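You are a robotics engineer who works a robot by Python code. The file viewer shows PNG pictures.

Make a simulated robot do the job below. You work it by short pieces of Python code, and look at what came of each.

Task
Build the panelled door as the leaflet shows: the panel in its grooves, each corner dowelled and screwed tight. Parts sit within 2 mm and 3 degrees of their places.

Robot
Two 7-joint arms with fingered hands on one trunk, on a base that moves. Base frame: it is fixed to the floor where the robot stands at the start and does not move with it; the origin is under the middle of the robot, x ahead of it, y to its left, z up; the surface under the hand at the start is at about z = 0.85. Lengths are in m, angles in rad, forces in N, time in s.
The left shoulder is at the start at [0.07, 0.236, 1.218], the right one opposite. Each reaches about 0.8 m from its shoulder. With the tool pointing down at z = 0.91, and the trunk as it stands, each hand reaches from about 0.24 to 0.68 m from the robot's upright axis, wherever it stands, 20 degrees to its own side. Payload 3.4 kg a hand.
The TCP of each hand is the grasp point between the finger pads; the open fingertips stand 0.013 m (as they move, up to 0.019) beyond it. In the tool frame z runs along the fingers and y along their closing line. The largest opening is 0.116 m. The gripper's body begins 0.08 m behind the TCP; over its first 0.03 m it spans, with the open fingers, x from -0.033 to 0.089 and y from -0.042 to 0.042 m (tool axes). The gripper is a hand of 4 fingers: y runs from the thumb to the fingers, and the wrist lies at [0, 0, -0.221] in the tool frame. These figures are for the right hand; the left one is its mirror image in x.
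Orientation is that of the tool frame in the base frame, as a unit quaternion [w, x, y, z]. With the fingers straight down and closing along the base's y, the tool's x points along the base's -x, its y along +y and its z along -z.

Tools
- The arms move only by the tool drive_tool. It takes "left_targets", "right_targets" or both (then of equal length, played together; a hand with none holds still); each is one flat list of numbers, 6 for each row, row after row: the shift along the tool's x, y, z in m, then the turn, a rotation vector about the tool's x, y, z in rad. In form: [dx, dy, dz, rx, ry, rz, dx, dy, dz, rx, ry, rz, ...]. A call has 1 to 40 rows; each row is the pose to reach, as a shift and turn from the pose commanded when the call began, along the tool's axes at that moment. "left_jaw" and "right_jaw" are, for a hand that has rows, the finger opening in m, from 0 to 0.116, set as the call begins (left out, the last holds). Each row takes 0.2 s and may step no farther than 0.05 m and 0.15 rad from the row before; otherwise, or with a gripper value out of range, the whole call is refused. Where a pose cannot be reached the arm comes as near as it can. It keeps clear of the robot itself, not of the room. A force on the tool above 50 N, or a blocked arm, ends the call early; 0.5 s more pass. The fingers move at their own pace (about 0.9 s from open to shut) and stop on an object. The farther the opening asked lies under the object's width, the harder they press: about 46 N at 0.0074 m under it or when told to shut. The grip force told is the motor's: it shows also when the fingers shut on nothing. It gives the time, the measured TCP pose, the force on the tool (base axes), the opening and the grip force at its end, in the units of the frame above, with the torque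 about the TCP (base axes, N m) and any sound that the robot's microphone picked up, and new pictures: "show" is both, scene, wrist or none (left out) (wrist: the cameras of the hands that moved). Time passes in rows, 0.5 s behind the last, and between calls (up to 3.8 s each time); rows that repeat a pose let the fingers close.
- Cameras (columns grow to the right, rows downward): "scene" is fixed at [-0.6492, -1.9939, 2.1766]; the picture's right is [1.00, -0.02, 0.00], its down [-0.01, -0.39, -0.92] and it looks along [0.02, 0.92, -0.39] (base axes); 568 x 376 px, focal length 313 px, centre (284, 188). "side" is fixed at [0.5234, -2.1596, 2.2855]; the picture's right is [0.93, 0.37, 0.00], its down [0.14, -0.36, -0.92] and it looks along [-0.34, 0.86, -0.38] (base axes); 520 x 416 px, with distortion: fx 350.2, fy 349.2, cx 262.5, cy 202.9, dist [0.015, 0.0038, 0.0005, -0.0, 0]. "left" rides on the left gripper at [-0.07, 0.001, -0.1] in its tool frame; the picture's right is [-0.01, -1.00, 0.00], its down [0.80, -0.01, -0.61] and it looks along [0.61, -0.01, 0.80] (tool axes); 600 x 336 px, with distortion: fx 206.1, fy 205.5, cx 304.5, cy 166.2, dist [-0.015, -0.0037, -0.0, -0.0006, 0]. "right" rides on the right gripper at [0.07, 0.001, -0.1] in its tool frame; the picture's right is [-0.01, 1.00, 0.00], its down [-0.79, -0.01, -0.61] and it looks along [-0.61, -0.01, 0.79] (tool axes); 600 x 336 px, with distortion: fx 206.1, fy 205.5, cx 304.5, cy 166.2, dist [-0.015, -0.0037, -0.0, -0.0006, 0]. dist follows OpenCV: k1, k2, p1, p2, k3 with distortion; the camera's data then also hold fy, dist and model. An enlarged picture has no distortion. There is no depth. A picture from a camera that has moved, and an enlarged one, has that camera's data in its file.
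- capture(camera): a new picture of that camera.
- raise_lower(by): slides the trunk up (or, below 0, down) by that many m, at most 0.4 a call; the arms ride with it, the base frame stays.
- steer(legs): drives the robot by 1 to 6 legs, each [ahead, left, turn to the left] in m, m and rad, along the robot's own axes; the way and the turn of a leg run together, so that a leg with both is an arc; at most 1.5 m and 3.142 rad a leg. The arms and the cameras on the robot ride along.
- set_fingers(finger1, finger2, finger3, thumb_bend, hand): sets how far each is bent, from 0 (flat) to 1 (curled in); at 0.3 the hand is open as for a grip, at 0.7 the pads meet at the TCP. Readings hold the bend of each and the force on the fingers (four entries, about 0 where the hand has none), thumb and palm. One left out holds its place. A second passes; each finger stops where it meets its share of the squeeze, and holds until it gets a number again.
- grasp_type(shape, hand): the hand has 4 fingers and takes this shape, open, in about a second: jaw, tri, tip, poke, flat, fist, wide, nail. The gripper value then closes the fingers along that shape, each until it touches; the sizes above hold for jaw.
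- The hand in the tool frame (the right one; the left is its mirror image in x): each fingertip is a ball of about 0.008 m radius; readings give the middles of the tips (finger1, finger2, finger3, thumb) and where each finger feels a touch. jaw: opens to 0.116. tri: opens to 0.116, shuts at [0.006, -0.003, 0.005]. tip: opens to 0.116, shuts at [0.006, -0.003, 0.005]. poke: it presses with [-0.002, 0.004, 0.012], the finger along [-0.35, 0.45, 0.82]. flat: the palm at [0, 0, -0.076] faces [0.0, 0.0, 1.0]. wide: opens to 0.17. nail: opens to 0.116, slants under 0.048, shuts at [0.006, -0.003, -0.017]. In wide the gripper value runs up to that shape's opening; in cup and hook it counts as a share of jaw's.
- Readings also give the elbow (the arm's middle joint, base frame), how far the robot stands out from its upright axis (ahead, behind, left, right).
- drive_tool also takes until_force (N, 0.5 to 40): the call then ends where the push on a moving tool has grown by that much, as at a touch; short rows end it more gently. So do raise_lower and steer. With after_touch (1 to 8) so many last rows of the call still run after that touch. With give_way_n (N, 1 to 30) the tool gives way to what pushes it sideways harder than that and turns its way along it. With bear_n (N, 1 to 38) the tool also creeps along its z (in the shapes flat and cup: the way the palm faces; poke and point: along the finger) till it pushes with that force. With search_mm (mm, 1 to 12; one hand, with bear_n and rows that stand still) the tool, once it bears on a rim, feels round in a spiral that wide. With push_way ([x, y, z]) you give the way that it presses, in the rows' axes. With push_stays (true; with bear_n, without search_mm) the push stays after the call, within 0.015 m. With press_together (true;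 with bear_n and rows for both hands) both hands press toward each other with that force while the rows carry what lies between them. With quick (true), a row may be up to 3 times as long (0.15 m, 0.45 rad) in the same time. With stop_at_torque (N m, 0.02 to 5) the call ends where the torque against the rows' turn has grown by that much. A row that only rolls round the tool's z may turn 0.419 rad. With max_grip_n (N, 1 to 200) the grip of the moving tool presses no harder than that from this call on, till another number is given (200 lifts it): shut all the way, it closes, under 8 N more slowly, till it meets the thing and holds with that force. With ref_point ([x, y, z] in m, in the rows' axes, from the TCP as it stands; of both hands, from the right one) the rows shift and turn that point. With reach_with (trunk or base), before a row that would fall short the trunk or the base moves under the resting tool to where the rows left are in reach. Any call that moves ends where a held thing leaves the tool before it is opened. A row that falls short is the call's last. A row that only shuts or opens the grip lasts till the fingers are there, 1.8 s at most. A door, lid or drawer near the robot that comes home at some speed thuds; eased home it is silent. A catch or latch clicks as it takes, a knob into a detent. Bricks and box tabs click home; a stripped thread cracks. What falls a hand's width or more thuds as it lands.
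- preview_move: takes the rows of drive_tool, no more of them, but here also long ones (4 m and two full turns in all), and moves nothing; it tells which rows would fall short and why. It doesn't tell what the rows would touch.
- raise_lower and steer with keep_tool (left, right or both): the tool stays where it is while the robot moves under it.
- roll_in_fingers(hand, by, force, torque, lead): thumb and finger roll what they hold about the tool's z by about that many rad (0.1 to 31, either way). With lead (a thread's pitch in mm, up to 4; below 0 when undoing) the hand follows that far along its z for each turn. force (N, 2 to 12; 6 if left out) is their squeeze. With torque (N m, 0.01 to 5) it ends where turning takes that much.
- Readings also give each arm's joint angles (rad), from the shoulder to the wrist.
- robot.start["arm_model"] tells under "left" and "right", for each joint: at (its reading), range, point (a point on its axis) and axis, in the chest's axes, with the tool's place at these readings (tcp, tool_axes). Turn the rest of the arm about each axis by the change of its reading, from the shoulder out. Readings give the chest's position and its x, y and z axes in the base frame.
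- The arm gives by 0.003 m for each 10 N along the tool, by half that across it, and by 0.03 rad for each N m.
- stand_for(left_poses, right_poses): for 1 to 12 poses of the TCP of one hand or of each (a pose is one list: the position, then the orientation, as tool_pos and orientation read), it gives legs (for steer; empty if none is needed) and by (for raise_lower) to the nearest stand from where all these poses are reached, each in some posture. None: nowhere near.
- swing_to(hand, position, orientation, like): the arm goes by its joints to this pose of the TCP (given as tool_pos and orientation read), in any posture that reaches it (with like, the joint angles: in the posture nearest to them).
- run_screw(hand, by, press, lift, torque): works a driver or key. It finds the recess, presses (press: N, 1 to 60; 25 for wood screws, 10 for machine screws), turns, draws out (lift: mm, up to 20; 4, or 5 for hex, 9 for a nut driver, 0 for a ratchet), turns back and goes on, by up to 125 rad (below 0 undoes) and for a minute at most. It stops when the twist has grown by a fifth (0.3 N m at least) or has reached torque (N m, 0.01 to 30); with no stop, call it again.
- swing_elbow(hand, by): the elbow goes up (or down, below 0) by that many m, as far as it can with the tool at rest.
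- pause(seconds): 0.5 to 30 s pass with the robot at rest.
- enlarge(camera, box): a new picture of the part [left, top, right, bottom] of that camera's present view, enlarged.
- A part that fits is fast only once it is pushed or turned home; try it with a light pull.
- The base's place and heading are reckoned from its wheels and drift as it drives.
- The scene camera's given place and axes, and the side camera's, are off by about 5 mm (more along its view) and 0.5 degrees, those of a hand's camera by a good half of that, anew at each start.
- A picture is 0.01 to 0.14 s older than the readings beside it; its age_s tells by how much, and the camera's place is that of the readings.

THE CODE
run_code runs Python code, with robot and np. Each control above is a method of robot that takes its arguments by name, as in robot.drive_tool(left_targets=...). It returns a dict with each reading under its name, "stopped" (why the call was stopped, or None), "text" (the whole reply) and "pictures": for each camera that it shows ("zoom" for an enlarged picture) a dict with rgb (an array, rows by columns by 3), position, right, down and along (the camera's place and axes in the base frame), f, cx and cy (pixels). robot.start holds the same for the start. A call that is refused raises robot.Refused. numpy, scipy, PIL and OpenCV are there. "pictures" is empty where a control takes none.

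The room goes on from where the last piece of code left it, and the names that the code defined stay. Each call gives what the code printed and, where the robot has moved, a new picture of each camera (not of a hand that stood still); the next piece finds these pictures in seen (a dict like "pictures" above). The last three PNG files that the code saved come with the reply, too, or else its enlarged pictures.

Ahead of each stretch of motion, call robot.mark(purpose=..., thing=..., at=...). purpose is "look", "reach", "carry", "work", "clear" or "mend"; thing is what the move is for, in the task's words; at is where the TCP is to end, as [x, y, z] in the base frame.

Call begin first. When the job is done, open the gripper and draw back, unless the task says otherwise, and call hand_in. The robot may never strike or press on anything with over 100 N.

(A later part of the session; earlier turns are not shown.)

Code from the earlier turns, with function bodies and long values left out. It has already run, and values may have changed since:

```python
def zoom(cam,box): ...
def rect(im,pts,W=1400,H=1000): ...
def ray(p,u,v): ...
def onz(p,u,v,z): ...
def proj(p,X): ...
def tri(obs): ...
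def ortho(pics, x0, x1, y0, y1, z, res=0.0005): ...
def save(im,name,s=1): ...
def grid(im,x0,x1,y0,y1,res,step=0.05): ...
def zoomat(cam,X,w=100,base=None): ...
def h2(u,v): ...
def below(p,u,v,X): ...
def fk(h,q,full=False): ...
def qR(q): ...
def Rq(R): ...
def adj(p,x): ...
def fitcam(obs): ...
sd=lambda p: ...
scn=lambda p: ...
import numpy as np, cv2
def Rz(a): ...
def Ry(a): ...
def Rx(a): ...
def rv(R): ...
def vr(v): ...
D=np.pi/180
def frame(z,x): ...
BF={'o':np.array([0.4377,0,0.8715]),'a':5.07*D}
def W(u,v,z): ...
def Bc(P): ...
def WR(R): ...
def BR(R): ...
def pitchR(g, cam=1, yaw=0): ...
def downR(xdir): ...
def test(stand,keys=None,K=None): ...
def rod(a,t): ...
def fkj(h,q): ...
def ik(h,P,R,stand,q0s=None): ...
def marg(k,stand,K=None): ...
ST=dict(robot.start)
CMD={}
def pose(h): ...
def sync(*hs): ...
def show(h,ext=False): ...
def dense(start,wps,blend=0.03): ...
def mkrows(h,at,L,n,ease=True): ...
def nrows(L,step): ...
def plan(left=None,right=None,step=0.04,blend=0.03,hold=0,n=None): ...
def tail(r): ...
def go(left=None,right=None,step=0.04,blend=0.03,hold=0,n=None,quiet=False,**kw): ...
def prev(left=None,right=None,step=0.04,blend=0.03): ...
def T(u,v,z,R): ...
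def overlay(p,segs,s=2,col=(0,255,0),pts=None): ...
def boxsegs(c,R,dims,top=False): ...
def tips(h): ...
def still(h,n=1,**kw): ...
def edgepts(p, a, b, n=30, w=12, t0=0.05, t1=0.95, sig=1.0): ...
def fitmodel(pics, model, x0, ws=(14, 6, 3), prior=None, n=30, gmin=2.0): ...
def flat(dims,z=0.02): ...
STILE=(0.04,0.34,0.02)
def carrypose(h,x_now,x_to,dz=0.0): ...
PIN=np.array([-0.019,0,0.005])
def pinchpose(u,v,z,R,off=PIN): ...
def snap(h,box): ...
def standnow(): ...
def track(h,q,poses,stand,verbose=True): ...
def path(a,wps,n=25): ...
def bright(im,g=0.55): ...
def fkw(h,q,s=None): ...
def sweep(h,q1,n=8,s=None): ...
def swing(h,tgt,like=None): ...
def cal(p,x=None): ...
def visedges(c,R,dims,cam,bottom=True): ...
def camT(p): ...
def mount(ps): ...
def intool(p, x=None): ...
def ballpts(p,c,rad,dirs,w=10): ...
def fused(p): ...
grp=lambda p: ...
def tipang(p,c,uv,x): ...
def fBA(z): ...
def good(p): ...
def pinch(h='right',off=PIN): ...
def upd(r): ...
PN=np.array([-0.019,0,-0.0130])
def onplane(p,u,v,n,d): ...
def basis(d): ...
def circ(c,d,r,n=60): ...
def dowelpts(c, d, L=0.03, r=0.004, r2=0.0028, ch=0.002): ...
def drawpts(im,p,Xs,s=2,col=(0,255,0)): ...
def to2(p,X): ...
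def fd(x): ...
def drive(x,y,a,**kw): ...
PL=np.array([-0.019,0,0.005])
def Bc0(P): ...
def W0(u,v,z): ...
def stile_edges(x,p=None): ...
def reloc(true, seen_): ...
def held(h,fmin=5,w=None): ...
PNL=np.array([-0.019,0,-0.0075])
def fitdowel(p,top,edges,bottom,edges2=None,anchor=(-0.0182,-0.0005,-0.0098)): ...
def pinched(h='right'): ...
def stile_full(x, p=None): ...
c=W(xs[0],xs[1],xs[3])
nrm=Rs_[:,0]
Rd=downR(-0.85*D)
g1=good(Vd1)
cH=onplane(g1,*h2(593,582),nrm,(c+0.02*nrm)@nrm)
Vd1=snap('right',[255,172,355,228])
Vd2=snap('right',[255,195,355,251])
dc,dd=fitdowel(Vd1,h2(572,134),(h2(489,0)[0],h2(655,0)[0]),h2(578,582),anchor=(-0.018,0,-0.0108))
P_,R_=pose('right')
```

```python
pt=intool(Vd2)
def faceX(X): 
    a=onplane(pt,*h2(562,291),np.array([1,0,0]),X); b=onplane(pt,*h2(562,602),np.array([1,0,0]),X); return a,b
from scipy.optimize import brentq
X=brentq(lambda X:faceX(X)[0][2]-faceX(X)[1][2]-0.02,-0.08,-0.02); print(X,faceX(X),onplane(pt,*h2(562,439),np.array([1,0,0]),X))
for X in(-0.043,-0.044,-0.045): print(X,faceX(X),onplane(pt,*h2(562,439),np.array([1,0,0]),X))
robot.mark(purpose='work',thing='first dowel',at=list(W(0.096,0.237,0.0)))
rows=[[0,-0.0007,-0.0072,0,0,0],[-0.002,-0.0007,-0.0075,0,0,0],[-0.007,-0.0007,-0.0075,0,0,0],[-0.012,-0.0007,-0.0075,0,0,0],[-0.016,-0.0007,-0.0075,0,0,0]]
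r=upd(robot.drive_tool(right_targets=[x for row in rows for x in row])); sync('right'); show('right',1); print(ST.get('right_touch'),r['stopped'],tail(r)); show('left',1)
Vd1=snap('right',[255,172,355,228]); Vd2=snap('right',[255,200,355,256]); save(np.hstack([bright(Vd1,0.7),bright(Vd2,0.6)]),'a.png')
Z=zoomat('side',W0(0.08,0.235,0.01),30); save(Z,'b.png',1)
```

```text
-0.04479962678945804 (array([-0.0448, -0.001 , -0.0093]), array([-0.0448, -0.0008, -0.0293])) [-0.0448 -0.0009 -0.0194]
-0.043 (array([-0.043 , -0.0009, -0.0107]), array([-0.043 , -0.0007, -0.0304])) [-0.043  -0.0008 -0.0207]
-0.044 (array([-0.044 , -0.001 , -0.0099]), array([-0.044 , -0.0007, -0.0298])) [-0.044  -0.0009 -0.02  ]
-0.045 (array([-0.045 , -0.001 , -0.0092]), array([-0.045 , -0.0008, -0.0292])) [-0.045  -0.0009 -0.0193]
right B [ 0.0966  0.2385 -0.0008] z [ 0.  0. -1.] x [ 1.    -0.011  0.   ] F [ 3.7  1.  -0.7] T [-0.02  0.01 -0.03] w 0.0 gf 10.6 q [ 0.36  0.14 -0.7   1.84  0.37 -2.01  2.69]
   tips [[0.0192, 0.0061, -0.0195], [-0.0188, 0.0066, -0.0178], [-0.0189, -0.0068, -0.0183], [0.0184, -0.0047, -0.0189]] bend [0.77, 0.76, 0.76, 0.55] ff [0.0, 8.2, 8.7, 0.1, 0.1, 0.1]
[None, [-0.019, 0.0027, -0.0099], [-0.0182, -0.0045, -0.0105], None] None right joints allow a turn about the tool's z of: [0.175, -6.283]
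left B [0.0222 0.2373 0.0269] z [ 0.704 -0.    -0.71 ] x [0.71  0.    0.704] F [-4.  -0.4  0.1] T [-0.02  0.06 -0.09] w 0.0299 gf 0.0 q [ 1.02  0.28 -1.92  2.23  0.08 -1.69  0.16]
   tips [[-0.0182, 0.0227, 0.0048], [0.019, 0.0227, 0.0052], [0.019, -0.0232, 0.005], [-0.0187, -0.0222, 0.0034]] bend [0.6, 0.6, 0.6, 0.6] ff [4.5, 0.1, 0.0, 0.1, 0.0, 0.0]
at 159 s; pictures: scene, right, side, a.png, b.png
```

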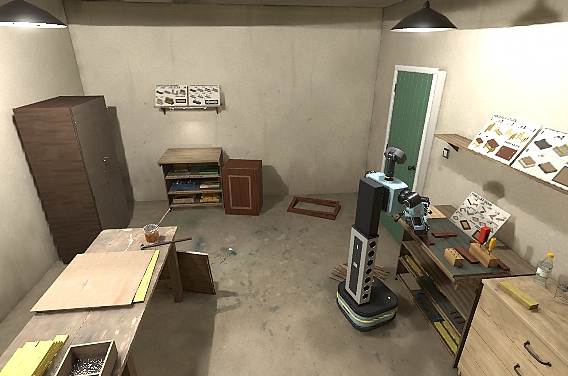

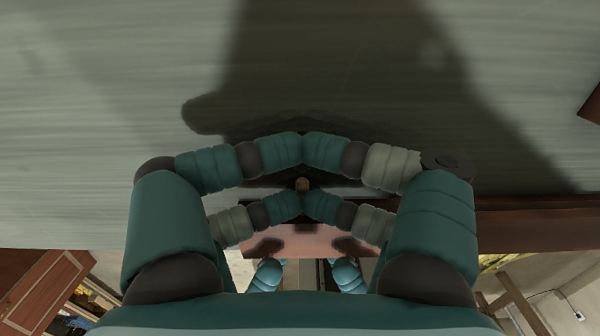

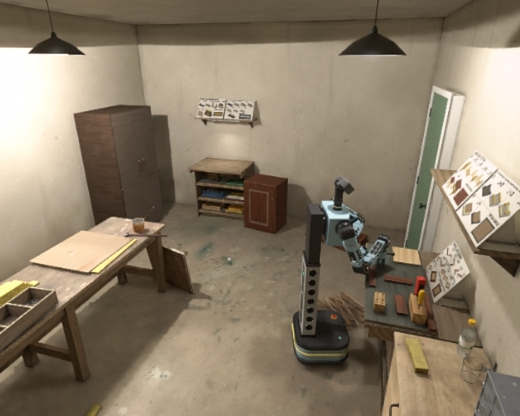

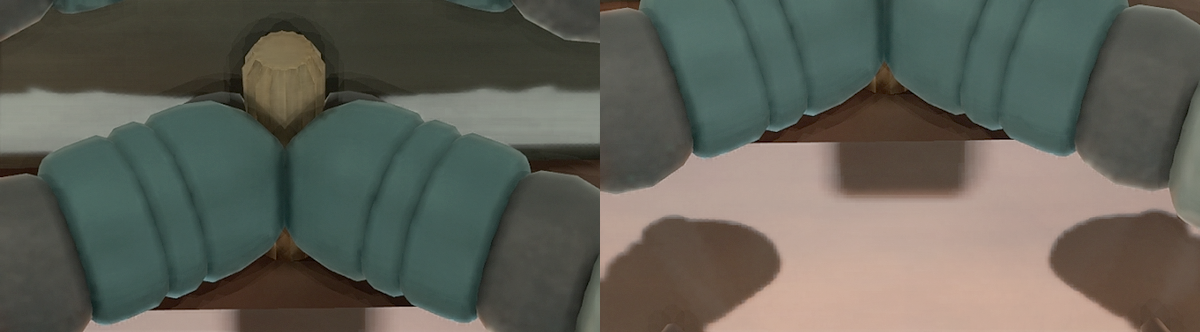

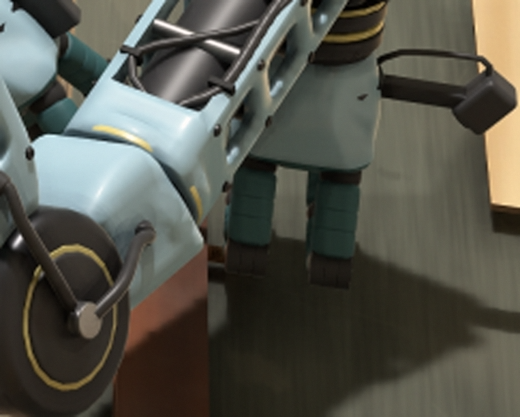

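```python
sync(); show('left',1); show('right',1)
p=robot.capture(camera='right')['pictures']['right']; save(p,'a.png',2)
p2=robot.capture(camera='left')['pictures']['left']; save(p2,'b.png',2)
z=zoomat('side',W0(0.1,0.15,0.0),130); save(z,'c.png',2)
```

```text
left B [0.0222 0.2373 0.0269] z [ 0.704 -0.    -0.71 ] x [0.71  0.    0.704] F [-4.  -0.4  0.1] T [-0.02  0.06 -0.09] w 0.0299 gf 0.0 q [ 1.02  0.28 -1.92  2.23  0.08 -1.69  0.16]
   tips [[-0.0182, 0.0227, 0.0048], [0.019, 0.0227, 0.0052], [0.019, -0.0232, 0.005], [-0.0187, -0.0222, 0.0034]] bend [0.6, 0.6, 0.6, 0.6] ff [4.5, 0.1, 0.0, 0.1, 0.0, 0.0]
right B [ 0.0966  0.2385 -0.0008] z [ 0.  0. -1.] x [ 1.    -0.011  0.   ] F [ 3.7  1.  -0.7] T [-0.02  0.01 -0.03] w 0.0 gf 10.6 q [ 0.36  0.14 -0.7   1.84  0.37 -2.01  2.69]
   tips [[0.0192, 0.0061, -0.0195], [-0.0188, 0.0066, -0.0178], [-0.0189, -0.0068, -0.0183], [0.0184, -0.0047, -0.0189]] bend [0.77, 0.76, 0.76, 0.55] ff [0.0, 8.2, 8.7, 0.1, 0.1, 0.1]
at 159 s; pictures: a.png, b.png, c.png
```

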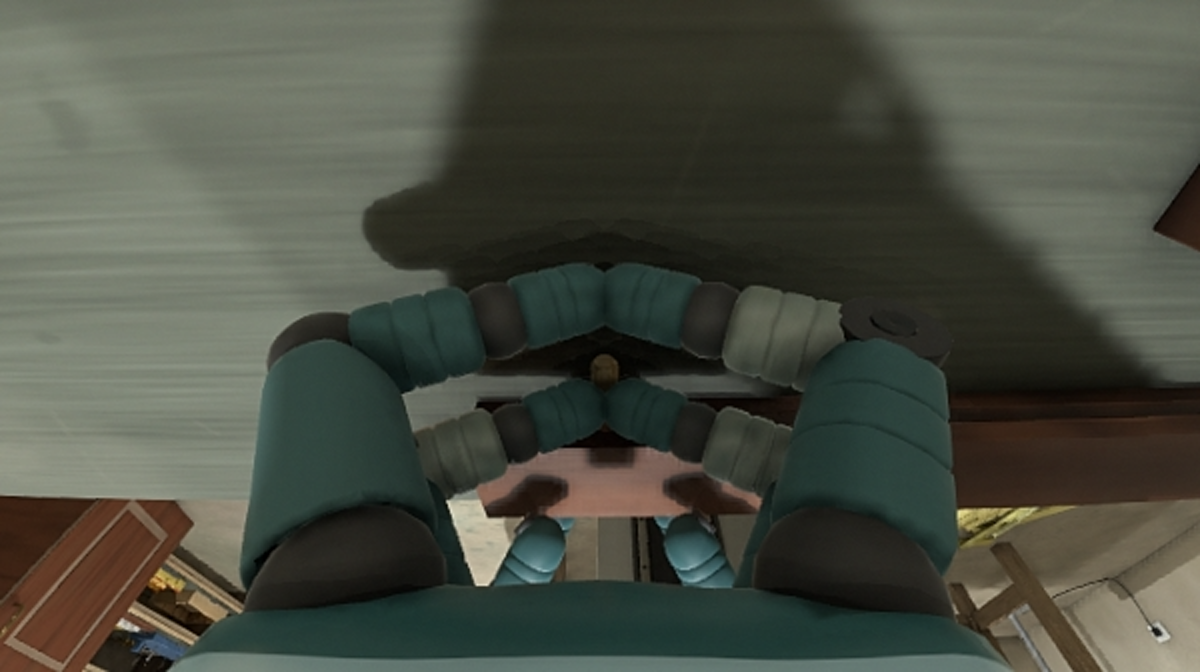

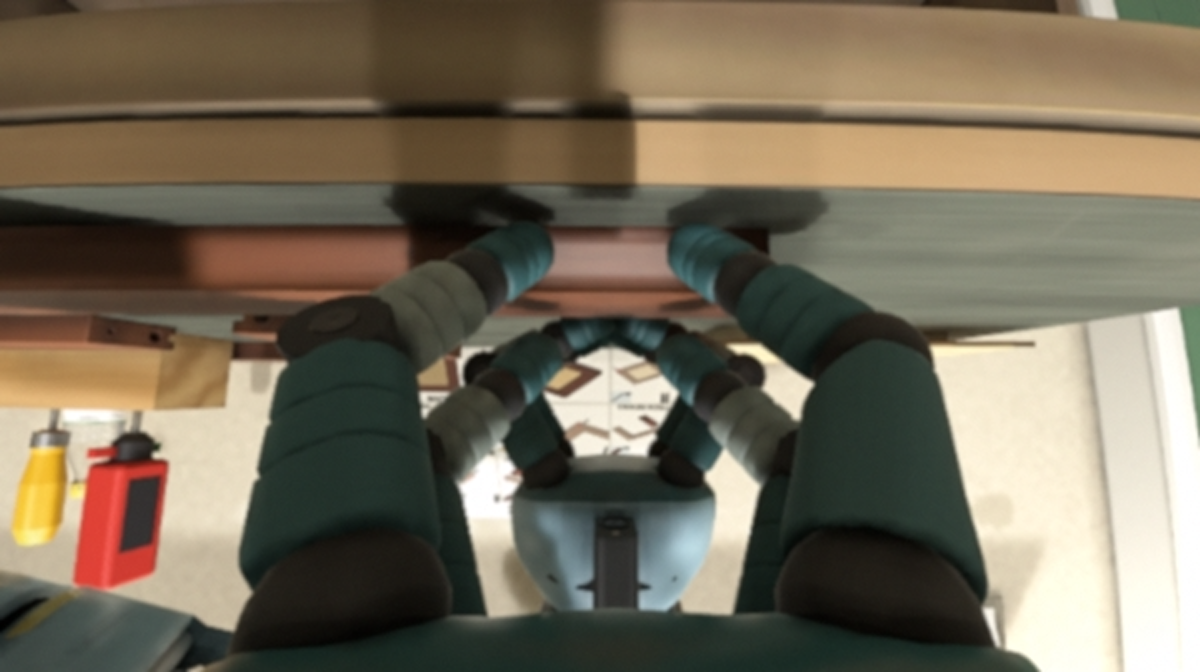

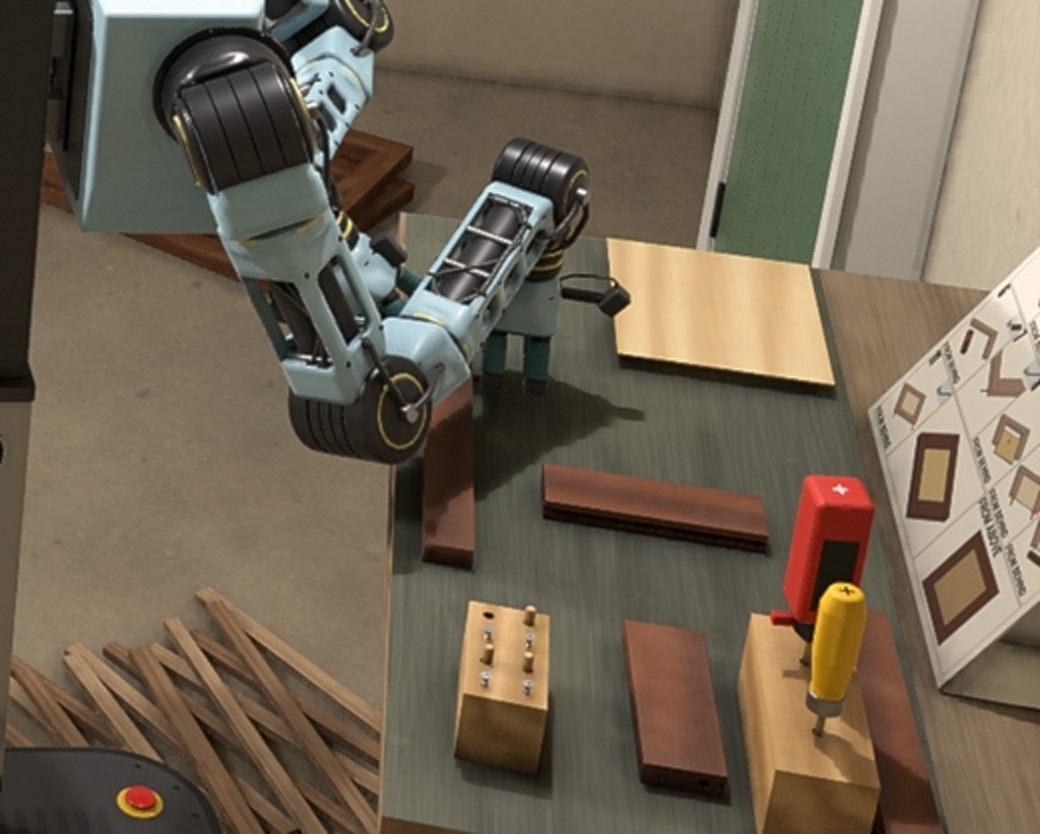

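```python
a=snap('right',[230,150,380,270]); print(a['rgb'].shape); ga=good(a)
P,R=pose('right')
im=bright(ga['rgb']) if callable(bright) else ga['rgb']
save(im,'a.png',2)
full=snap('right',[0,0,600,336]); gf_=good(full)
def stile_m(x,p=None):
    R_=WR(Rz(x[2])); c=W(x[0],x[1],0.02)
    return [(c+R_@[0.02,-0.05,0],c+R_@[0.02,0.02,0]),(c+R_@[0.02,0.11,0],c+R_@[0.02,0.14,0]),(c+R_@[-0.02,-0.05,0],c+R_@[-0.02,0.02,0]),(c+R_@[-0.02,0.08,0],c+R_@[-0.02,0.168,0]),(c+R_@[-0.018,0.17,0],c+R_@[0.002,0.17,0])]
x=fitmodel([gf_],stile_m,[0.042,0.112,-0.01],ws=(8,4,2))
save(overlay(gf_,boxsegs(W(x[0],x[1],0.01),WR(Rz(x[2])),STILE),2),'b.png')
```

```text
(332, 600, 3)
fit [0.0449 0.1136 0.0047] n 91 inl 89 med 0.12
at 159 s; pictures: a.png, b.png
```

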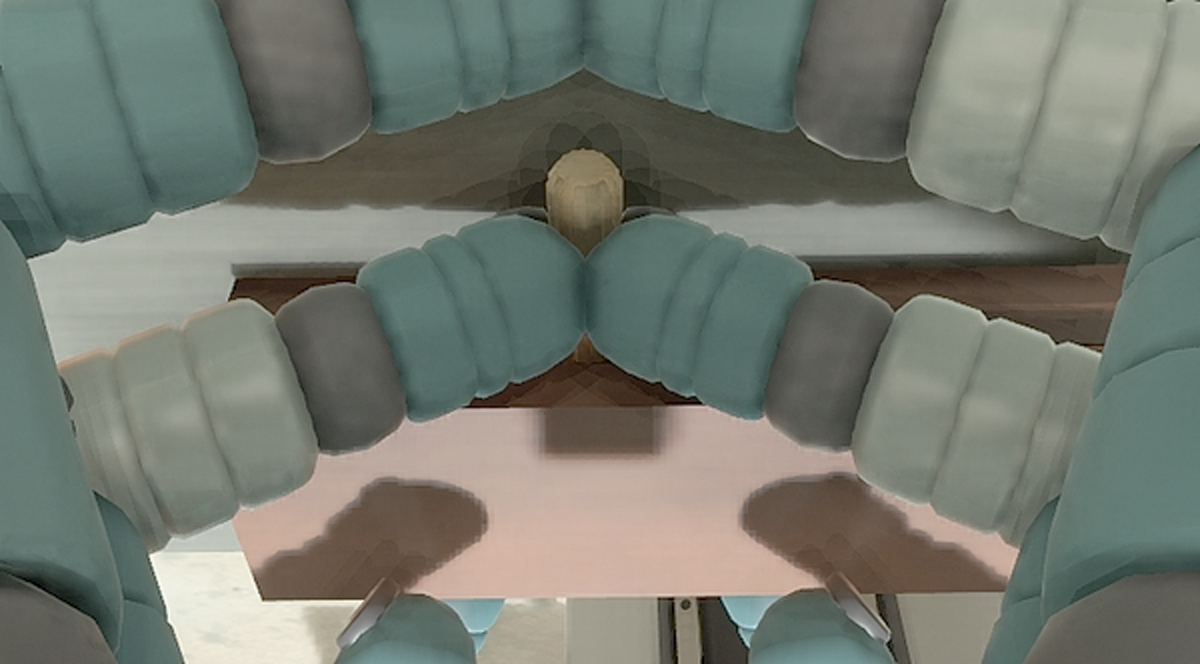

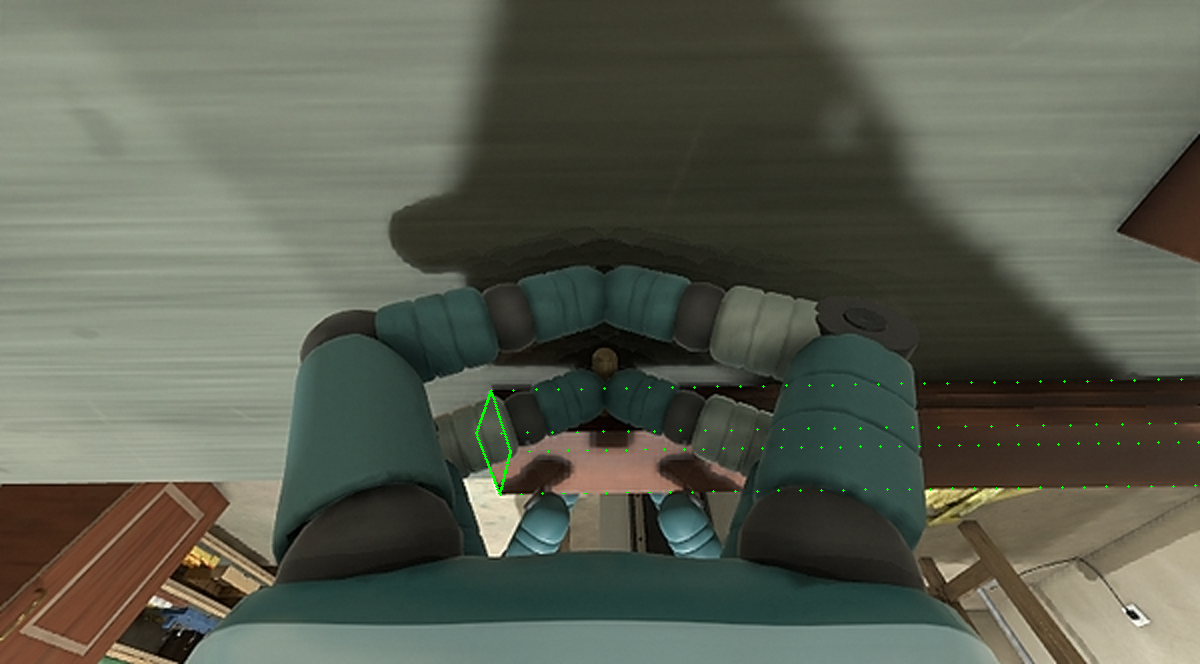

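```python
def dowel_rear(p,px,py):
    # rear end's lowest edge on the picture -> bench position assuming axis height 0.010
    return Bc(onz(p,px,py,BF['o'][2]+0.0075))
print(dowel_rear(ga,*h2(585,149)) if True else None)
robot.mark(purpose='work',thing='first dowel into the stile',at=list(W(0.092,0.2385,-0.0008)))
P,R=CMD['right']; print(Bc(P))
r=go(right=[(P+WR(np.eye(3))@[-0.0045,0,0],R)],n=3,hold=1)
show('right',1); show('left',1)
a=snap('right',[230,150,380,270]); ga=good(a); save(bright(ga),'a.png',2)
```

```text
[0.0911 0.2388 0.0075]
[ 0.0966  0.2385 -0.0008]
right B [ 0.0912  0.239  -0.001 ] z [-0.004  0.    -1.   ] x [ 1.    -0.011 -0.004] F [0.5 0.9 3.2] T [-0.02  0.08 -0.04] w 0.0 gf 7.0 q [ 0.37  0.15 -0.72  1.86  0.39 -2.02  2.71]
   err mm [-1.   0.5 -0.2] rot [0.    0.004 0.   ]
stopped: None | right joints allow a turn about the tool's z of: [0.175, -6.283]
right B [ 0.0912  0.239  -0.001 ] z [-0.004  0.    -1.   ] x [ 1.    -0.011 -0.004] F [0.5 0.9 3.2] T [-0.02  0.08 -0.04] w 0.0 gf 7.0 q [ 0.37  0.15 -0.72  1.86  0.39 -2.02  2.71]
   tips [[0.0183, 0.006, -0.0185], [-0.0193, 0.0042, -0.0193], [-0.0189, -0.0068, -0.0183], [0.0191, -0.0061, -0.0174]] bend [0.76, 0.78, 0.76, 0.55] ff [0.0, 0.0, 0.0, 0.0, 0.1, 0.0]
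left B [0.0231 0.2376 0.0274] z [ 0.705  0.002 -0.709] x [0.709 0.002 0.705] F [-0.5  0.1 -0.1] T [ 0.03 -0.01 -0.05] w 0.0303 gf 0.0 q [ 1.02  0.28 -1.92  2.23  0.08 -1.69  0.16]
   tips [[-0.0194, 0.0226, 0.0043], [0.019, 0.0227, 0.0052], [0.019, -0.0232, 0.005], [-0.0187, -0.0222, 0.0034]] bend [0.59, 0.6, 0.6, 0.6] ff [0.2, 0.0, 0.1, 0.0, 0.0, 0.1]
at 161 s; pictures: scene, right, side, a.png
```

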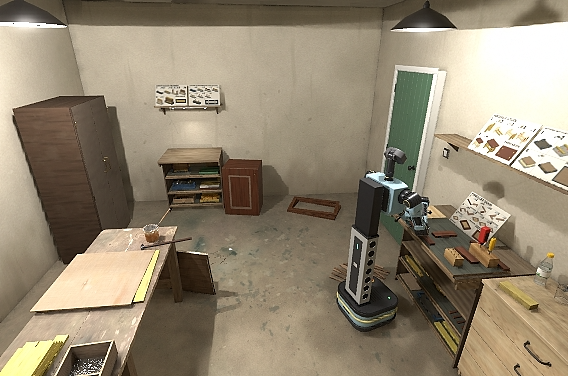

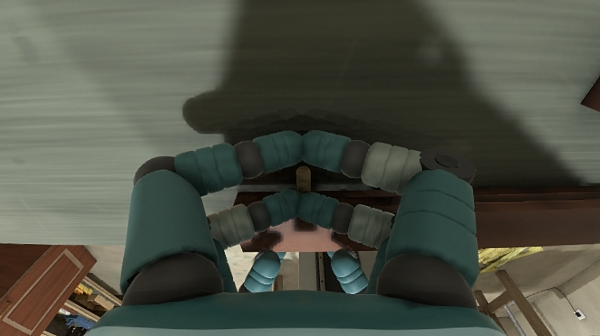

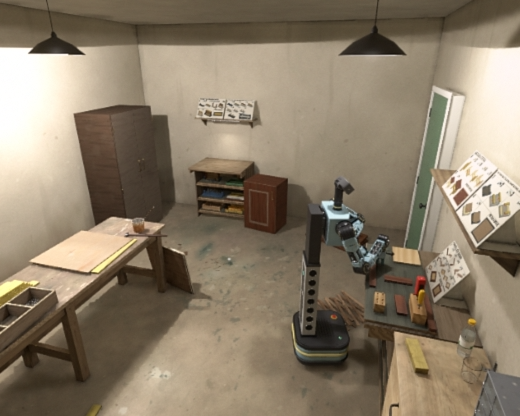

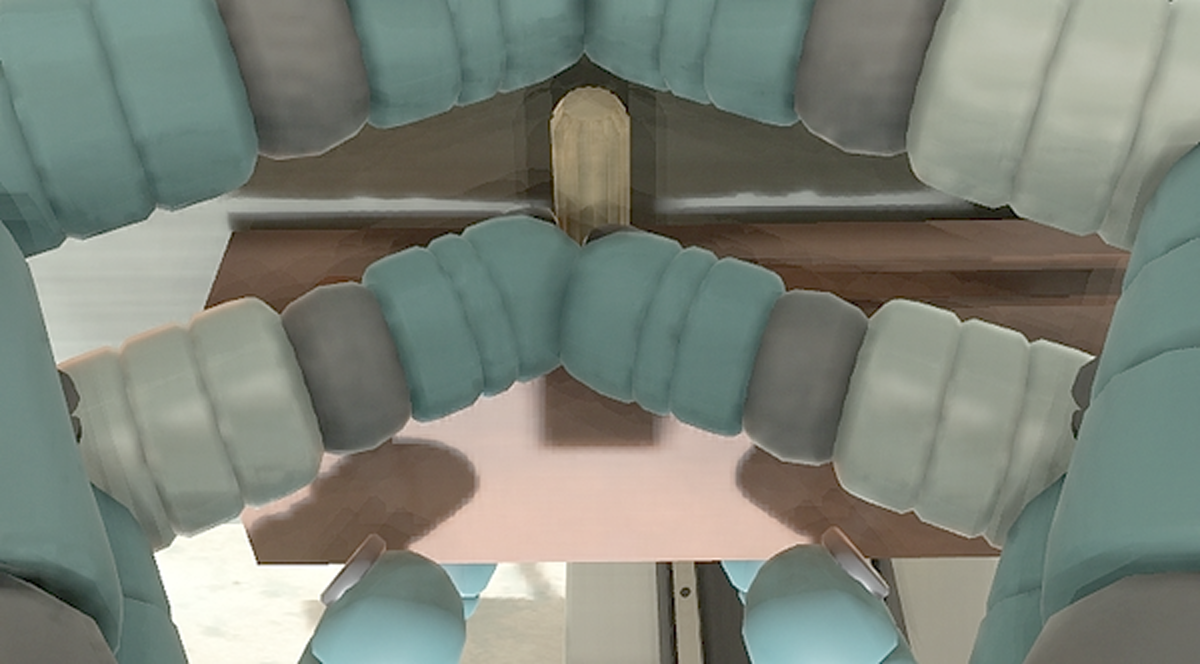

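```python
print(dowel_rear(ga,*h2(590,86)))
full=snap('right',[0,0,600,336]); gf_=good(full)
x=fitmodel([gf_],stile_m,[0.045,0.113,0.0],ws=(8,4,2))
b=snap('right',[270,150,340,215]); gb=good(b)
def dsegs(c,d):
    S=[]
    for C in dowelpts(np.array(c),np.array(d)):
        S+= [(C[i],C[i+1]) for i in range(0,len(C)-1,3)]
    return S
pts=np.vstack(dowelpts(W(0.0905,0.2385,0.010),WR(np.eye(3))@[-1,0,0]))
im=bright(gb); im=cv2.resize(im,None,fx=2,fy=2,interpolation=cv2.INTER_CUBIC).copy()
for uv in (proj(gb,pts)+.5)*2-.5: cv2.circle(im,(int(uv[0]),int(uv[1])),1,(0,255,0),-1)
save(im,'a.png')
save(zoomat('side',W0(0.08,0.24,0.01),50),'b.png',2)
```

```text
[0.0928 0.2389 0.0075]
fit [0.0461 0.1129 0.0038] n 80 inl 71 med 0.17
at 162 s; pictures: a.png, b.png
```

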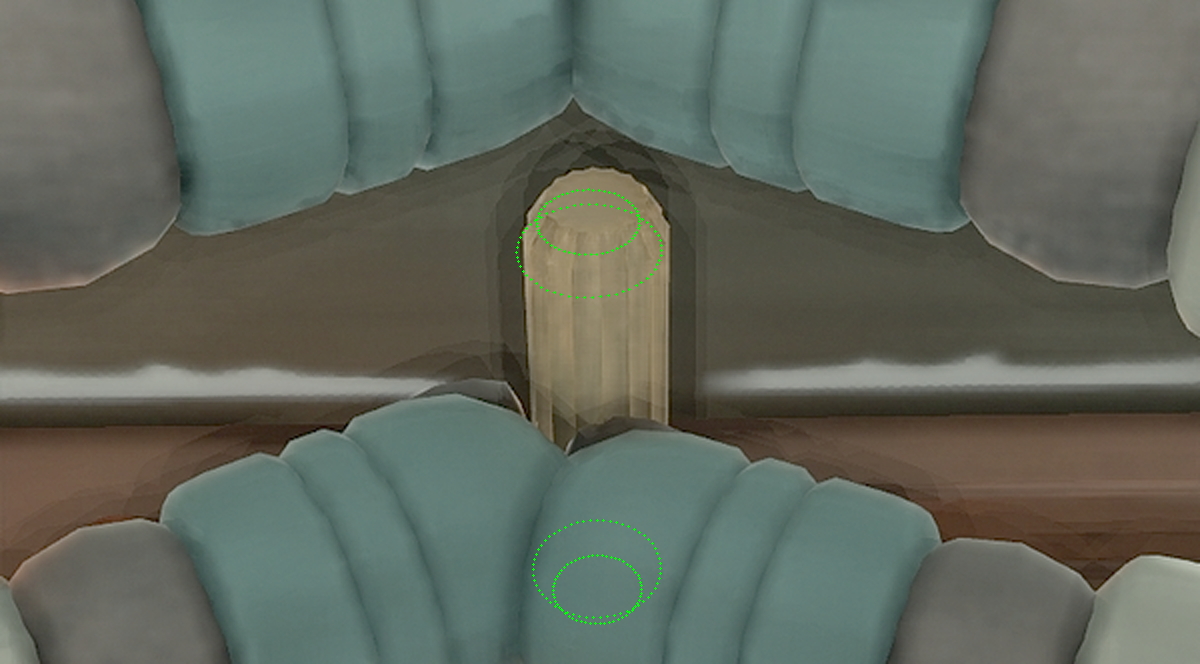

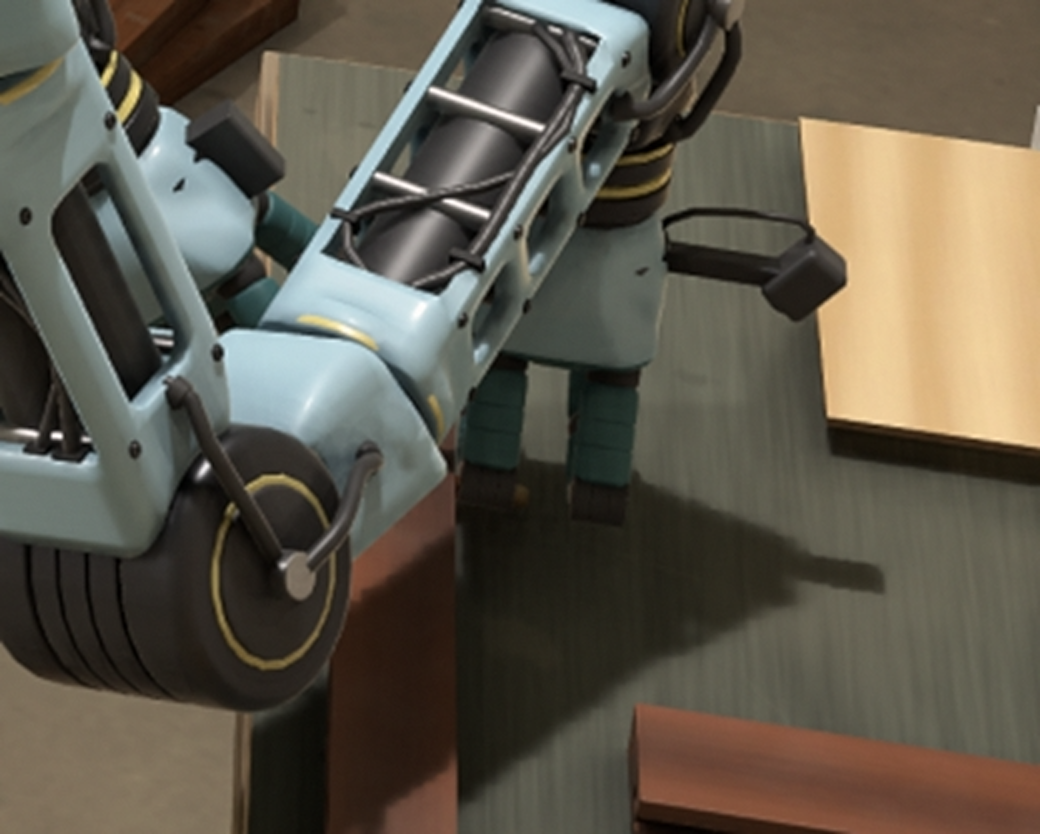

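```python
robot.mark(purpose='reach',thing='rear end of the first dowel',at=list(W(0.1245,0.2385,-0.005)))
Rd=downR(0.0)
P,R=CMD['right']
r=go(right=[(W(0.096,0.2385,0.008),R),(W(0.1255,0.2385,0.008),R),(W(0.1255,0.2385,-0.005),R)],step=0.015,blend=0.008,right_jaw=0.0,max_grip_n=25)
show('right',1); show('left',1)
b=snap('right',[255,160,355,260]); gb=good(b)
def dshow(gb,u,v,z=0.010,name='a.png',d=(-1,0,0)):
    pts=np.vstack(dowelpts(W(u,v,z),WR(np.eye(3))@np.array(d,float)))
    im=bright(gb); im=cv2.resize(im,None,fx=2,fy=2,interpolation=cv2.INTER_CUBIC).copy()
    for uv in (proj(gb,pts)+.5)*2-.5: cv2.circle(im,(int(uv[0]),int(uv[1])),1,(0,255,0),-1)
    save(im,name)
dshow(gb,0.0925,0.2385)
save(zoomat('side',W0(0.08,0.24,0.01),50),'b.png',2)
```

```text
right B [ 0.1232  0.2383 -0.0051] z [-0.002 -0.002 -1.   ] x [ 1.    -0.011 -0.002] F [0.  0.4 0.3] T [-0.01 -0.02  0.02] w 0.0 gf 22.3 q [ 0.46  0.19 -0.74  1.76  0.48 -1.95  2.7 ]
   err mm [-2.3 -0.2 -0.1] rot [-0.002  0.002  0.   ]
stopped: None | right joints allow a turn about the tool's z of: [0.524, -6.109]
right B [ 0.1232  0.2383 -0.0051] z [-0.002 -0.002 -1.   ] x [ 1.    -0.011 -0.002] F [0.  0.4 0.3] T [-0.01 -0.02  0.02] w 0.0 gf 22.3 q [ 0.46  0.19 -0.74  1.76  0.48 -1.95  2.7 ]
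   tips [[0.0193, 0.0055, -0.0185], [-0.019, 0.0031, -0.0191], [-0.0197, -0.0055, -0.0184], [0.0185, -0.0046, -0.0172]] bend [0.77, 0.78, 0.77, 0.56] ff [0.0, 0.0, 0.0, 0.0, 0.0, 0.1]
left B [0.0233 0.2375 0.0273] z [ 0.705  0.002 -0.709] x [0.709 0.002 0.705] F [ 0.3  0.2 -1. ] T [ 0.01 -0.02  0.01] w 0.0307 gf 0.0 q [ 1.02  0.28 -1.92  2.23  0.08 -1.69  0.16]
   tips [[-0.0194, 0.0226, 0.0043], [0.019, 0.0227, 0.0052], [0.019, -0.0232, 0.005], [-0.0187, -0.0222, 0.0034]] bend [0.6, 0.6, 0.6, 0.6] ff [0.1, 0.0, 0.1, 0.0, 0.0, 0.0]
at 164 s; pictures: scene, right, side, a.png, b.png
```

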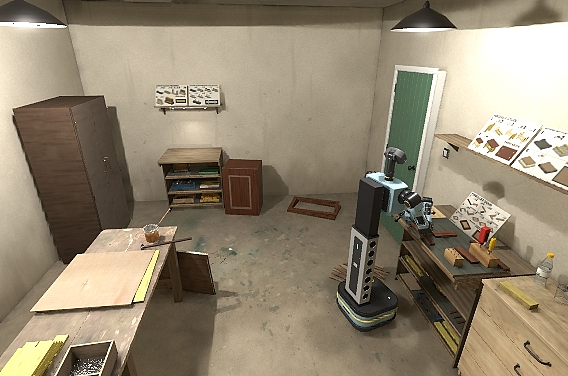

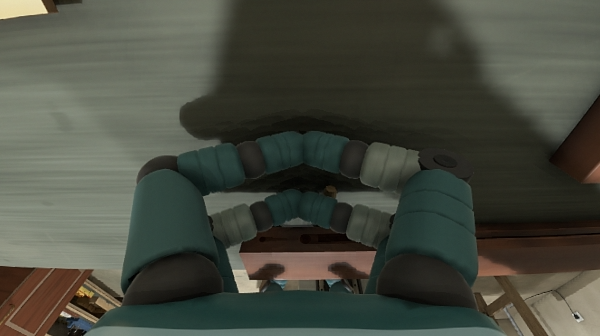

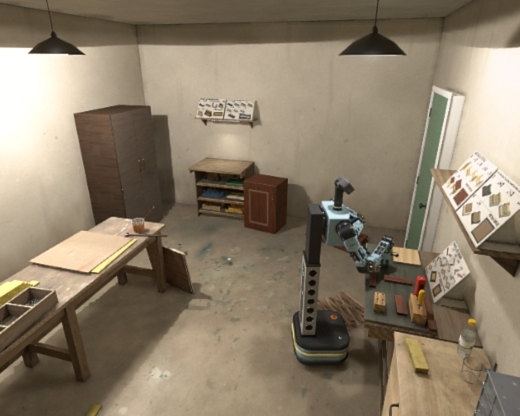

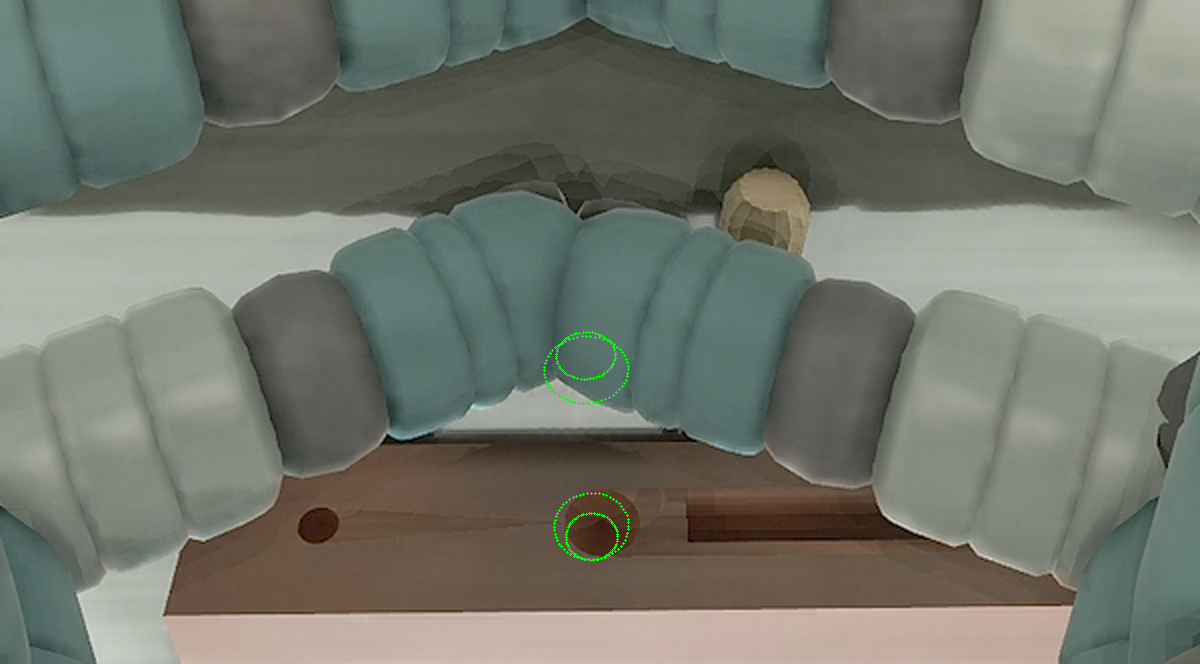

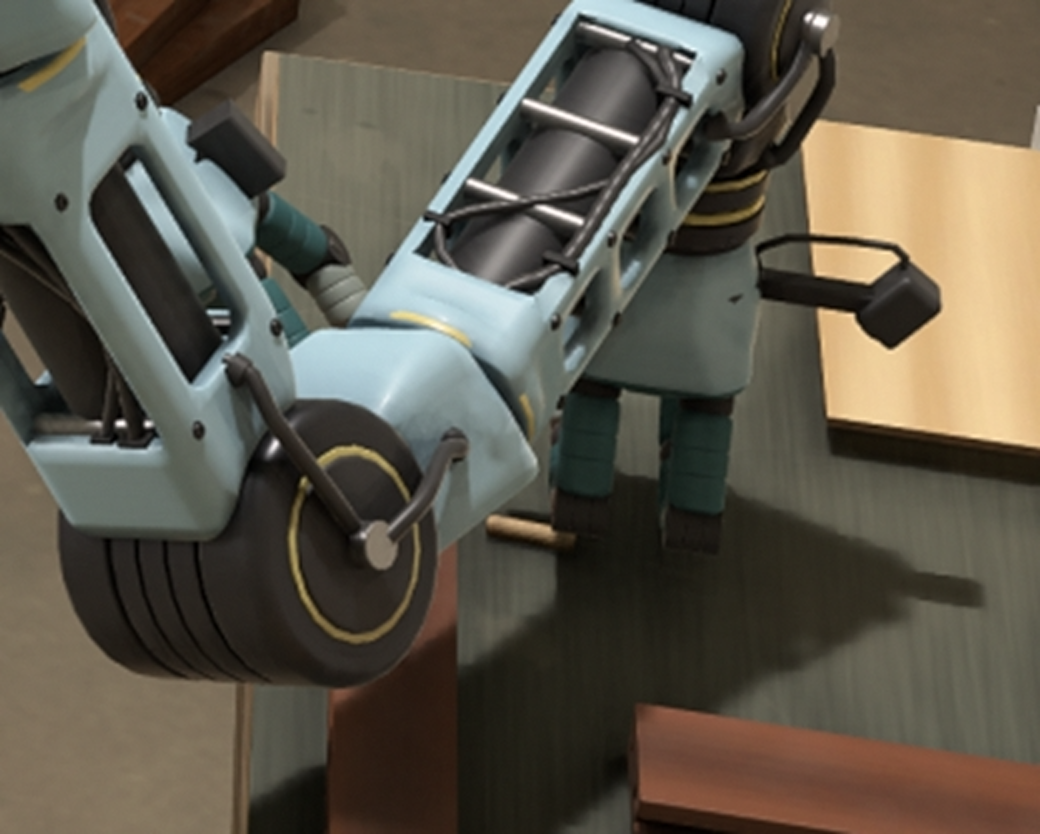

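```python
z0=BF['o'][2]
hole=Bc(onz(gb,*h2(602,522),z0+0.010)); print('hole',hole)
print('rear',Bc(onz(gb,*h2(765,190),z0+0.004)))
zs=sd(zoomat('side',W0(0.08,0.24,0.01),50))
e1=Bc0(onz(zs,*h2(488,523),z0+0.004)); e2=Bc0(onz(zs,*h2(577,541),z0+0.004)); print(e1,e2,np.degrees(np.arctan2(*(e2-e1)[1::-1])))
full=snap('right',[0,0,600,336]); gf_=good(full)
x=fitmodel([gf_],stile_m,[0.045,0.113,0.0],ws=(8,4,2))
print(PN,PNL,PIN,PL)
b2=snap('right',[290,175,360,235]); save(bright(good(b2)),'a.png',2)
```

```text
hole [0.0652 0.2374 0.01  ]
rear [0.108  0.2219 0.004 ]
[0.0771 0.2248 0.004 ] [0.1073 0.2215 0.004 ] -6.111011888742717
fit [ 0.0452  0.1122 -0.0005] n 86 inl 83 med 0.21
[-0.019  0.    -0.013] [-0.019   0.     -0.0075] [-0.019  0.     0.005] [-0.019  0.     0.005]
at 164 s; pictures: a.png
```

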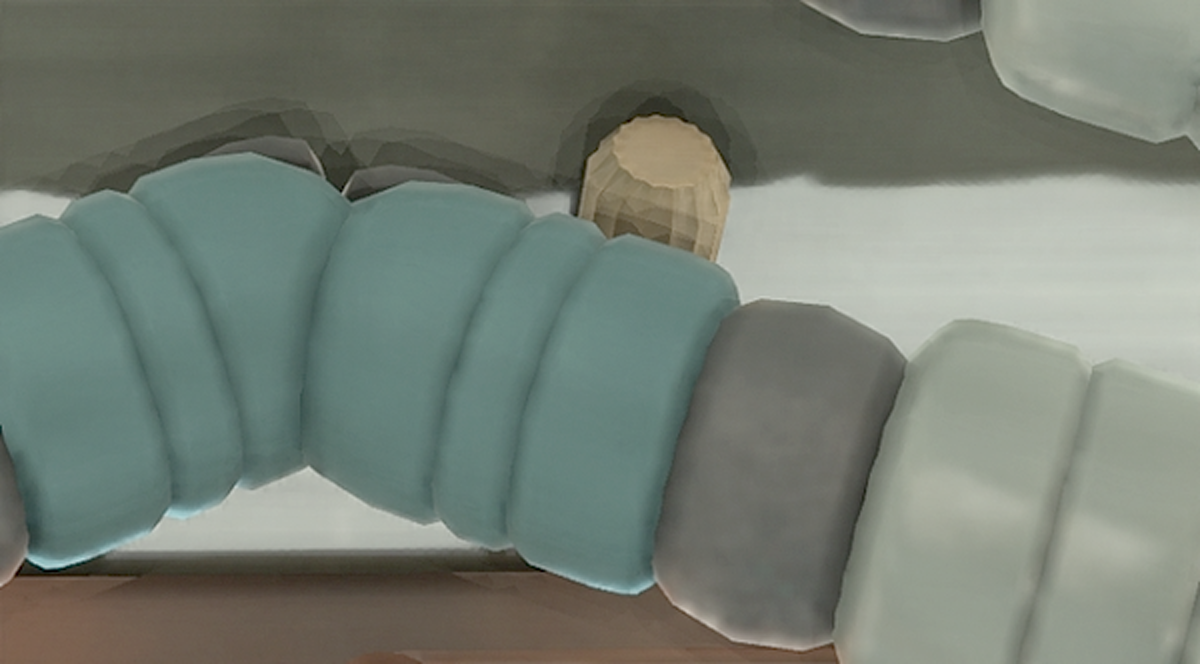

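```python
robot.mark(purpose='mend',thing='first dowel, fallen from the hole',at=list(W(0.116,0.2215,-0.005)))
Ry_=downR(-5*D)
tp=pinchpose(0.0975,0.2231,0.0,Ry_,np.array([-0.019,0,0]))
up=np.array([0,0,1.0])
r=go(right=[(CMD['right'][0]+0.017*up,CMD['right'][1]),(tp[0]+0.014*up,tp[1])],step=0.015,blend=0.008)
r=go(right=[(tp[0]-0.008*up,tp[1])],step=0.005,right_jaw=0.018,max_grip_n=5,until_force=2.5)
show('right',1)
b=snap('right',[255,140,355,240]); gb=good(b); dshow(gb,0.108,0.222,0.004,d=(-1,0.1,0))
```

```text
right B [0.1143 0.2222 0.0127] z [ 0.004 -0.002 -1.   ] x [ 0.996 -0.089  0.004] F [0.4 0.3 0.1] T [ 0.01 -0.    0.02] w 0.0 gf 24.5 q [ 0.44  0.23 -0.72  1.86  0.5  -2.02  2.8 ]
   err mm [-2.1  0.7 -1.3] rot [-0.002 -0.004 -0.002]
stopped: None | right joints allow a turn about the tool's z of: [0.175, -6.283]
right B [ 0.1133  0.2204 -0.0091] z [-0.    -0.004 -1.   ] x [ 0.996 -0.089 -0.   ] F [-0.2 -0.3  0.2] T [-0.   -0.02  0.  ] w 0.0181 gf 0.1 q [ 0.41  0.24 -0.73  1.83  0.48 -1.96  2.79]
   err mm [-3.1 -1.1 -1.1] rot [-0.004  0.    -0.002]
stopped: None | right joints allow a turn about the tool's z of: [0.349, -6.283]
right B [ 0.1133  0.2204 -0.0091] z [-0.    -0.004 -1.   ] x [ 0.996 -0.089 -0.   ] F [-0.2 -0.3  0.2] T [-0.   -0.02  0.  ] w 0.0181 gf 0.1 q [ 0.41  0.24 -0.73  1.83  0.48 -1.96  2.79]
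   tips [[0.0191, 0.0171, -0.0171], [-0.0197, 0.0175, -0.0182], [-0.0193, -0.0166, -0.0178], [0.0189, -0.0169, -0.0173]] bend [0.69, 0.7, 0.7, 0.48] ff [0.1, 0.0, 0.0, 0.1, 0.1, 0.0]
at 167 s; pictures: scene, right, side, a.png
```

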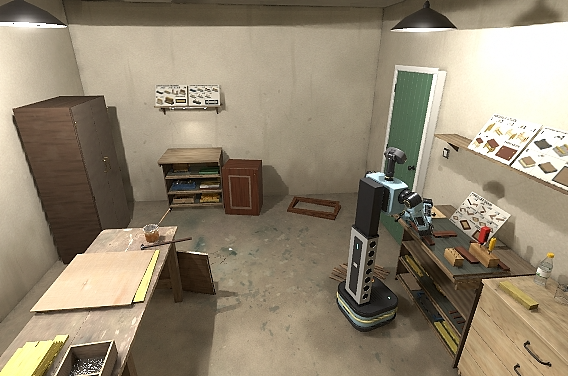

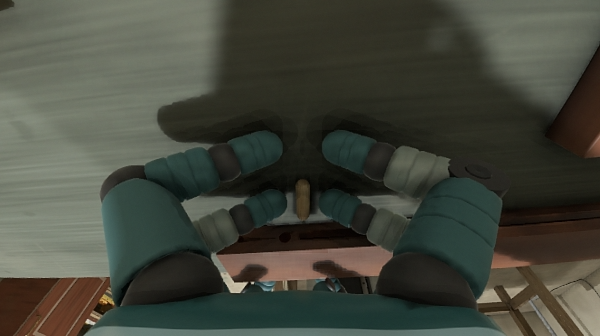

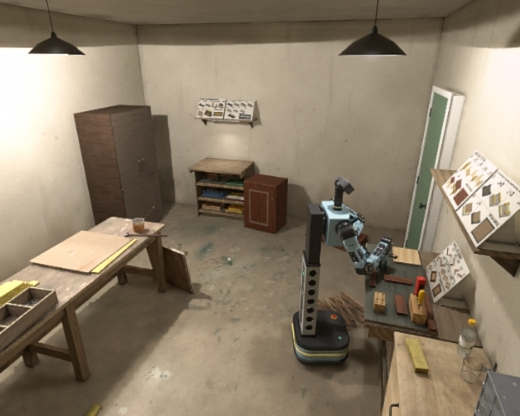

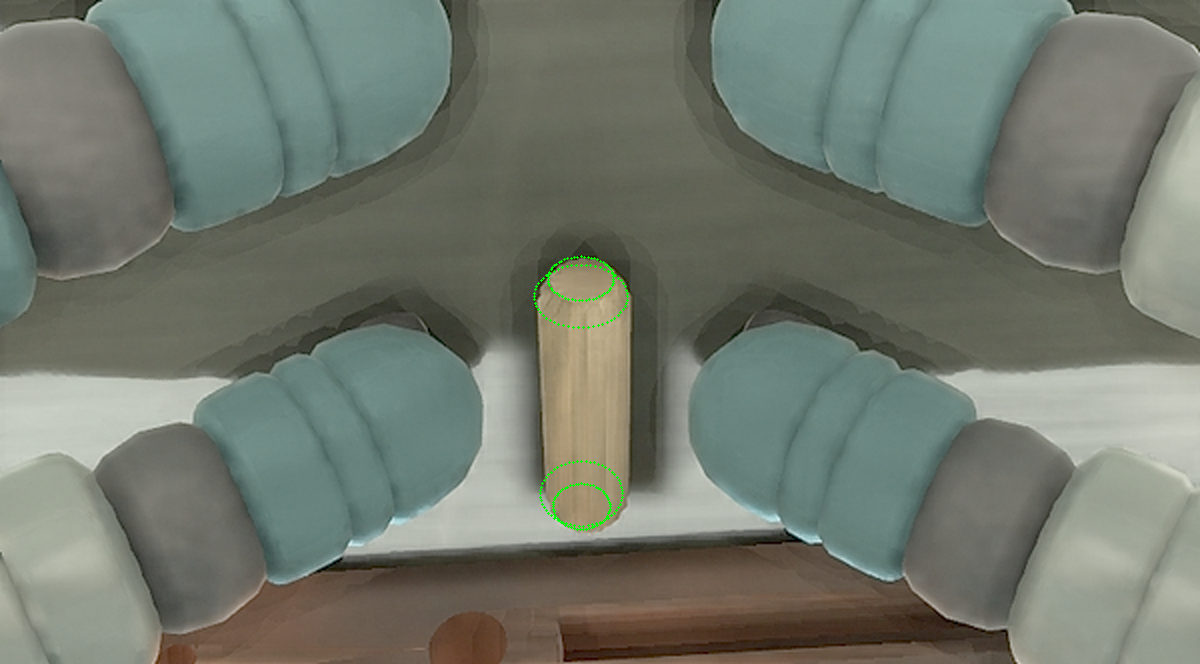

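```python
P,R=CMD['right']; eu=WR(np.eye(3))[:,0]; ev=WR(np.eye(3))[:,1]
r=go(right=[(P+0.0035*eu-0.0001*ev-0.001*up,R),(P+0.0035*eu-0.0001*ev-0.006*up,R)],step=0.002,blend=0.001,until_force=2.5)
r=still('right',10,right_jaw=0.0,max_grip_n=11,bear_n=1); sync('right')
b=snap('right',[255,140,355,240]); gb=good(b); dshow(gb,0.108,0.222,0.004,d=(-1,0.09,0))
```

```text
right B [ 0.1191  0.2215 -0.0089] z [-0.    -0.004 -1.   ] x [ 0.996 -0.089 -0.   ] F [-0.3 -0.1  1. ] T [-0.01 -0.02  0.01] w 0.0183 gf 0.0 q [ 0.42  0.24 -0.72  1.81  0.48 -1.95  2.78]
   err mm [-0.8  0.1  5.1] rot [-0.004  0.    -0.002]
stopped: stopped in row 6 (right hand): the force on the tool changed by as much as was asked; the commanded pose now lies on the row's line, as far along as the tool got | right joints allow a turn about the tool's z of: [0.349, -6.283] | stopped in row 6 (right hand): the force on the tool changed by as much as was asked; the commanded pose now lies on the row's line, as far along as the tool got
right B [ 0.1198  0.2203 -0.0082] z [-0.002 -0.004 -1.   ] x [ 0.996 -0.089 -0.002] F [-0.1  0.3  2.7] T [ 0.03  0.06 -0.02] w 0.0001 gf 10.5 q [ 0.42  0.24 -0.72  1.82  0.48 -1.96  2.78]
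   tips [[0.0191, 0.0065, -0.0194], [-0.0192, 0.0067, -0.018], [-0.019, -0.0076, -0.0176], [0.0187, -0.0061, -0.0191]] bend [0.77, 0.76, 0.76, 0.55] ff [0.0, 7.7, 7.7, 0.0, 0.0, 0.0]
stopped: None | right joints allow a turn about the tool's z of: [0.349, -6.283]
at 172 s; pictures: scene, right, side, a.png
```

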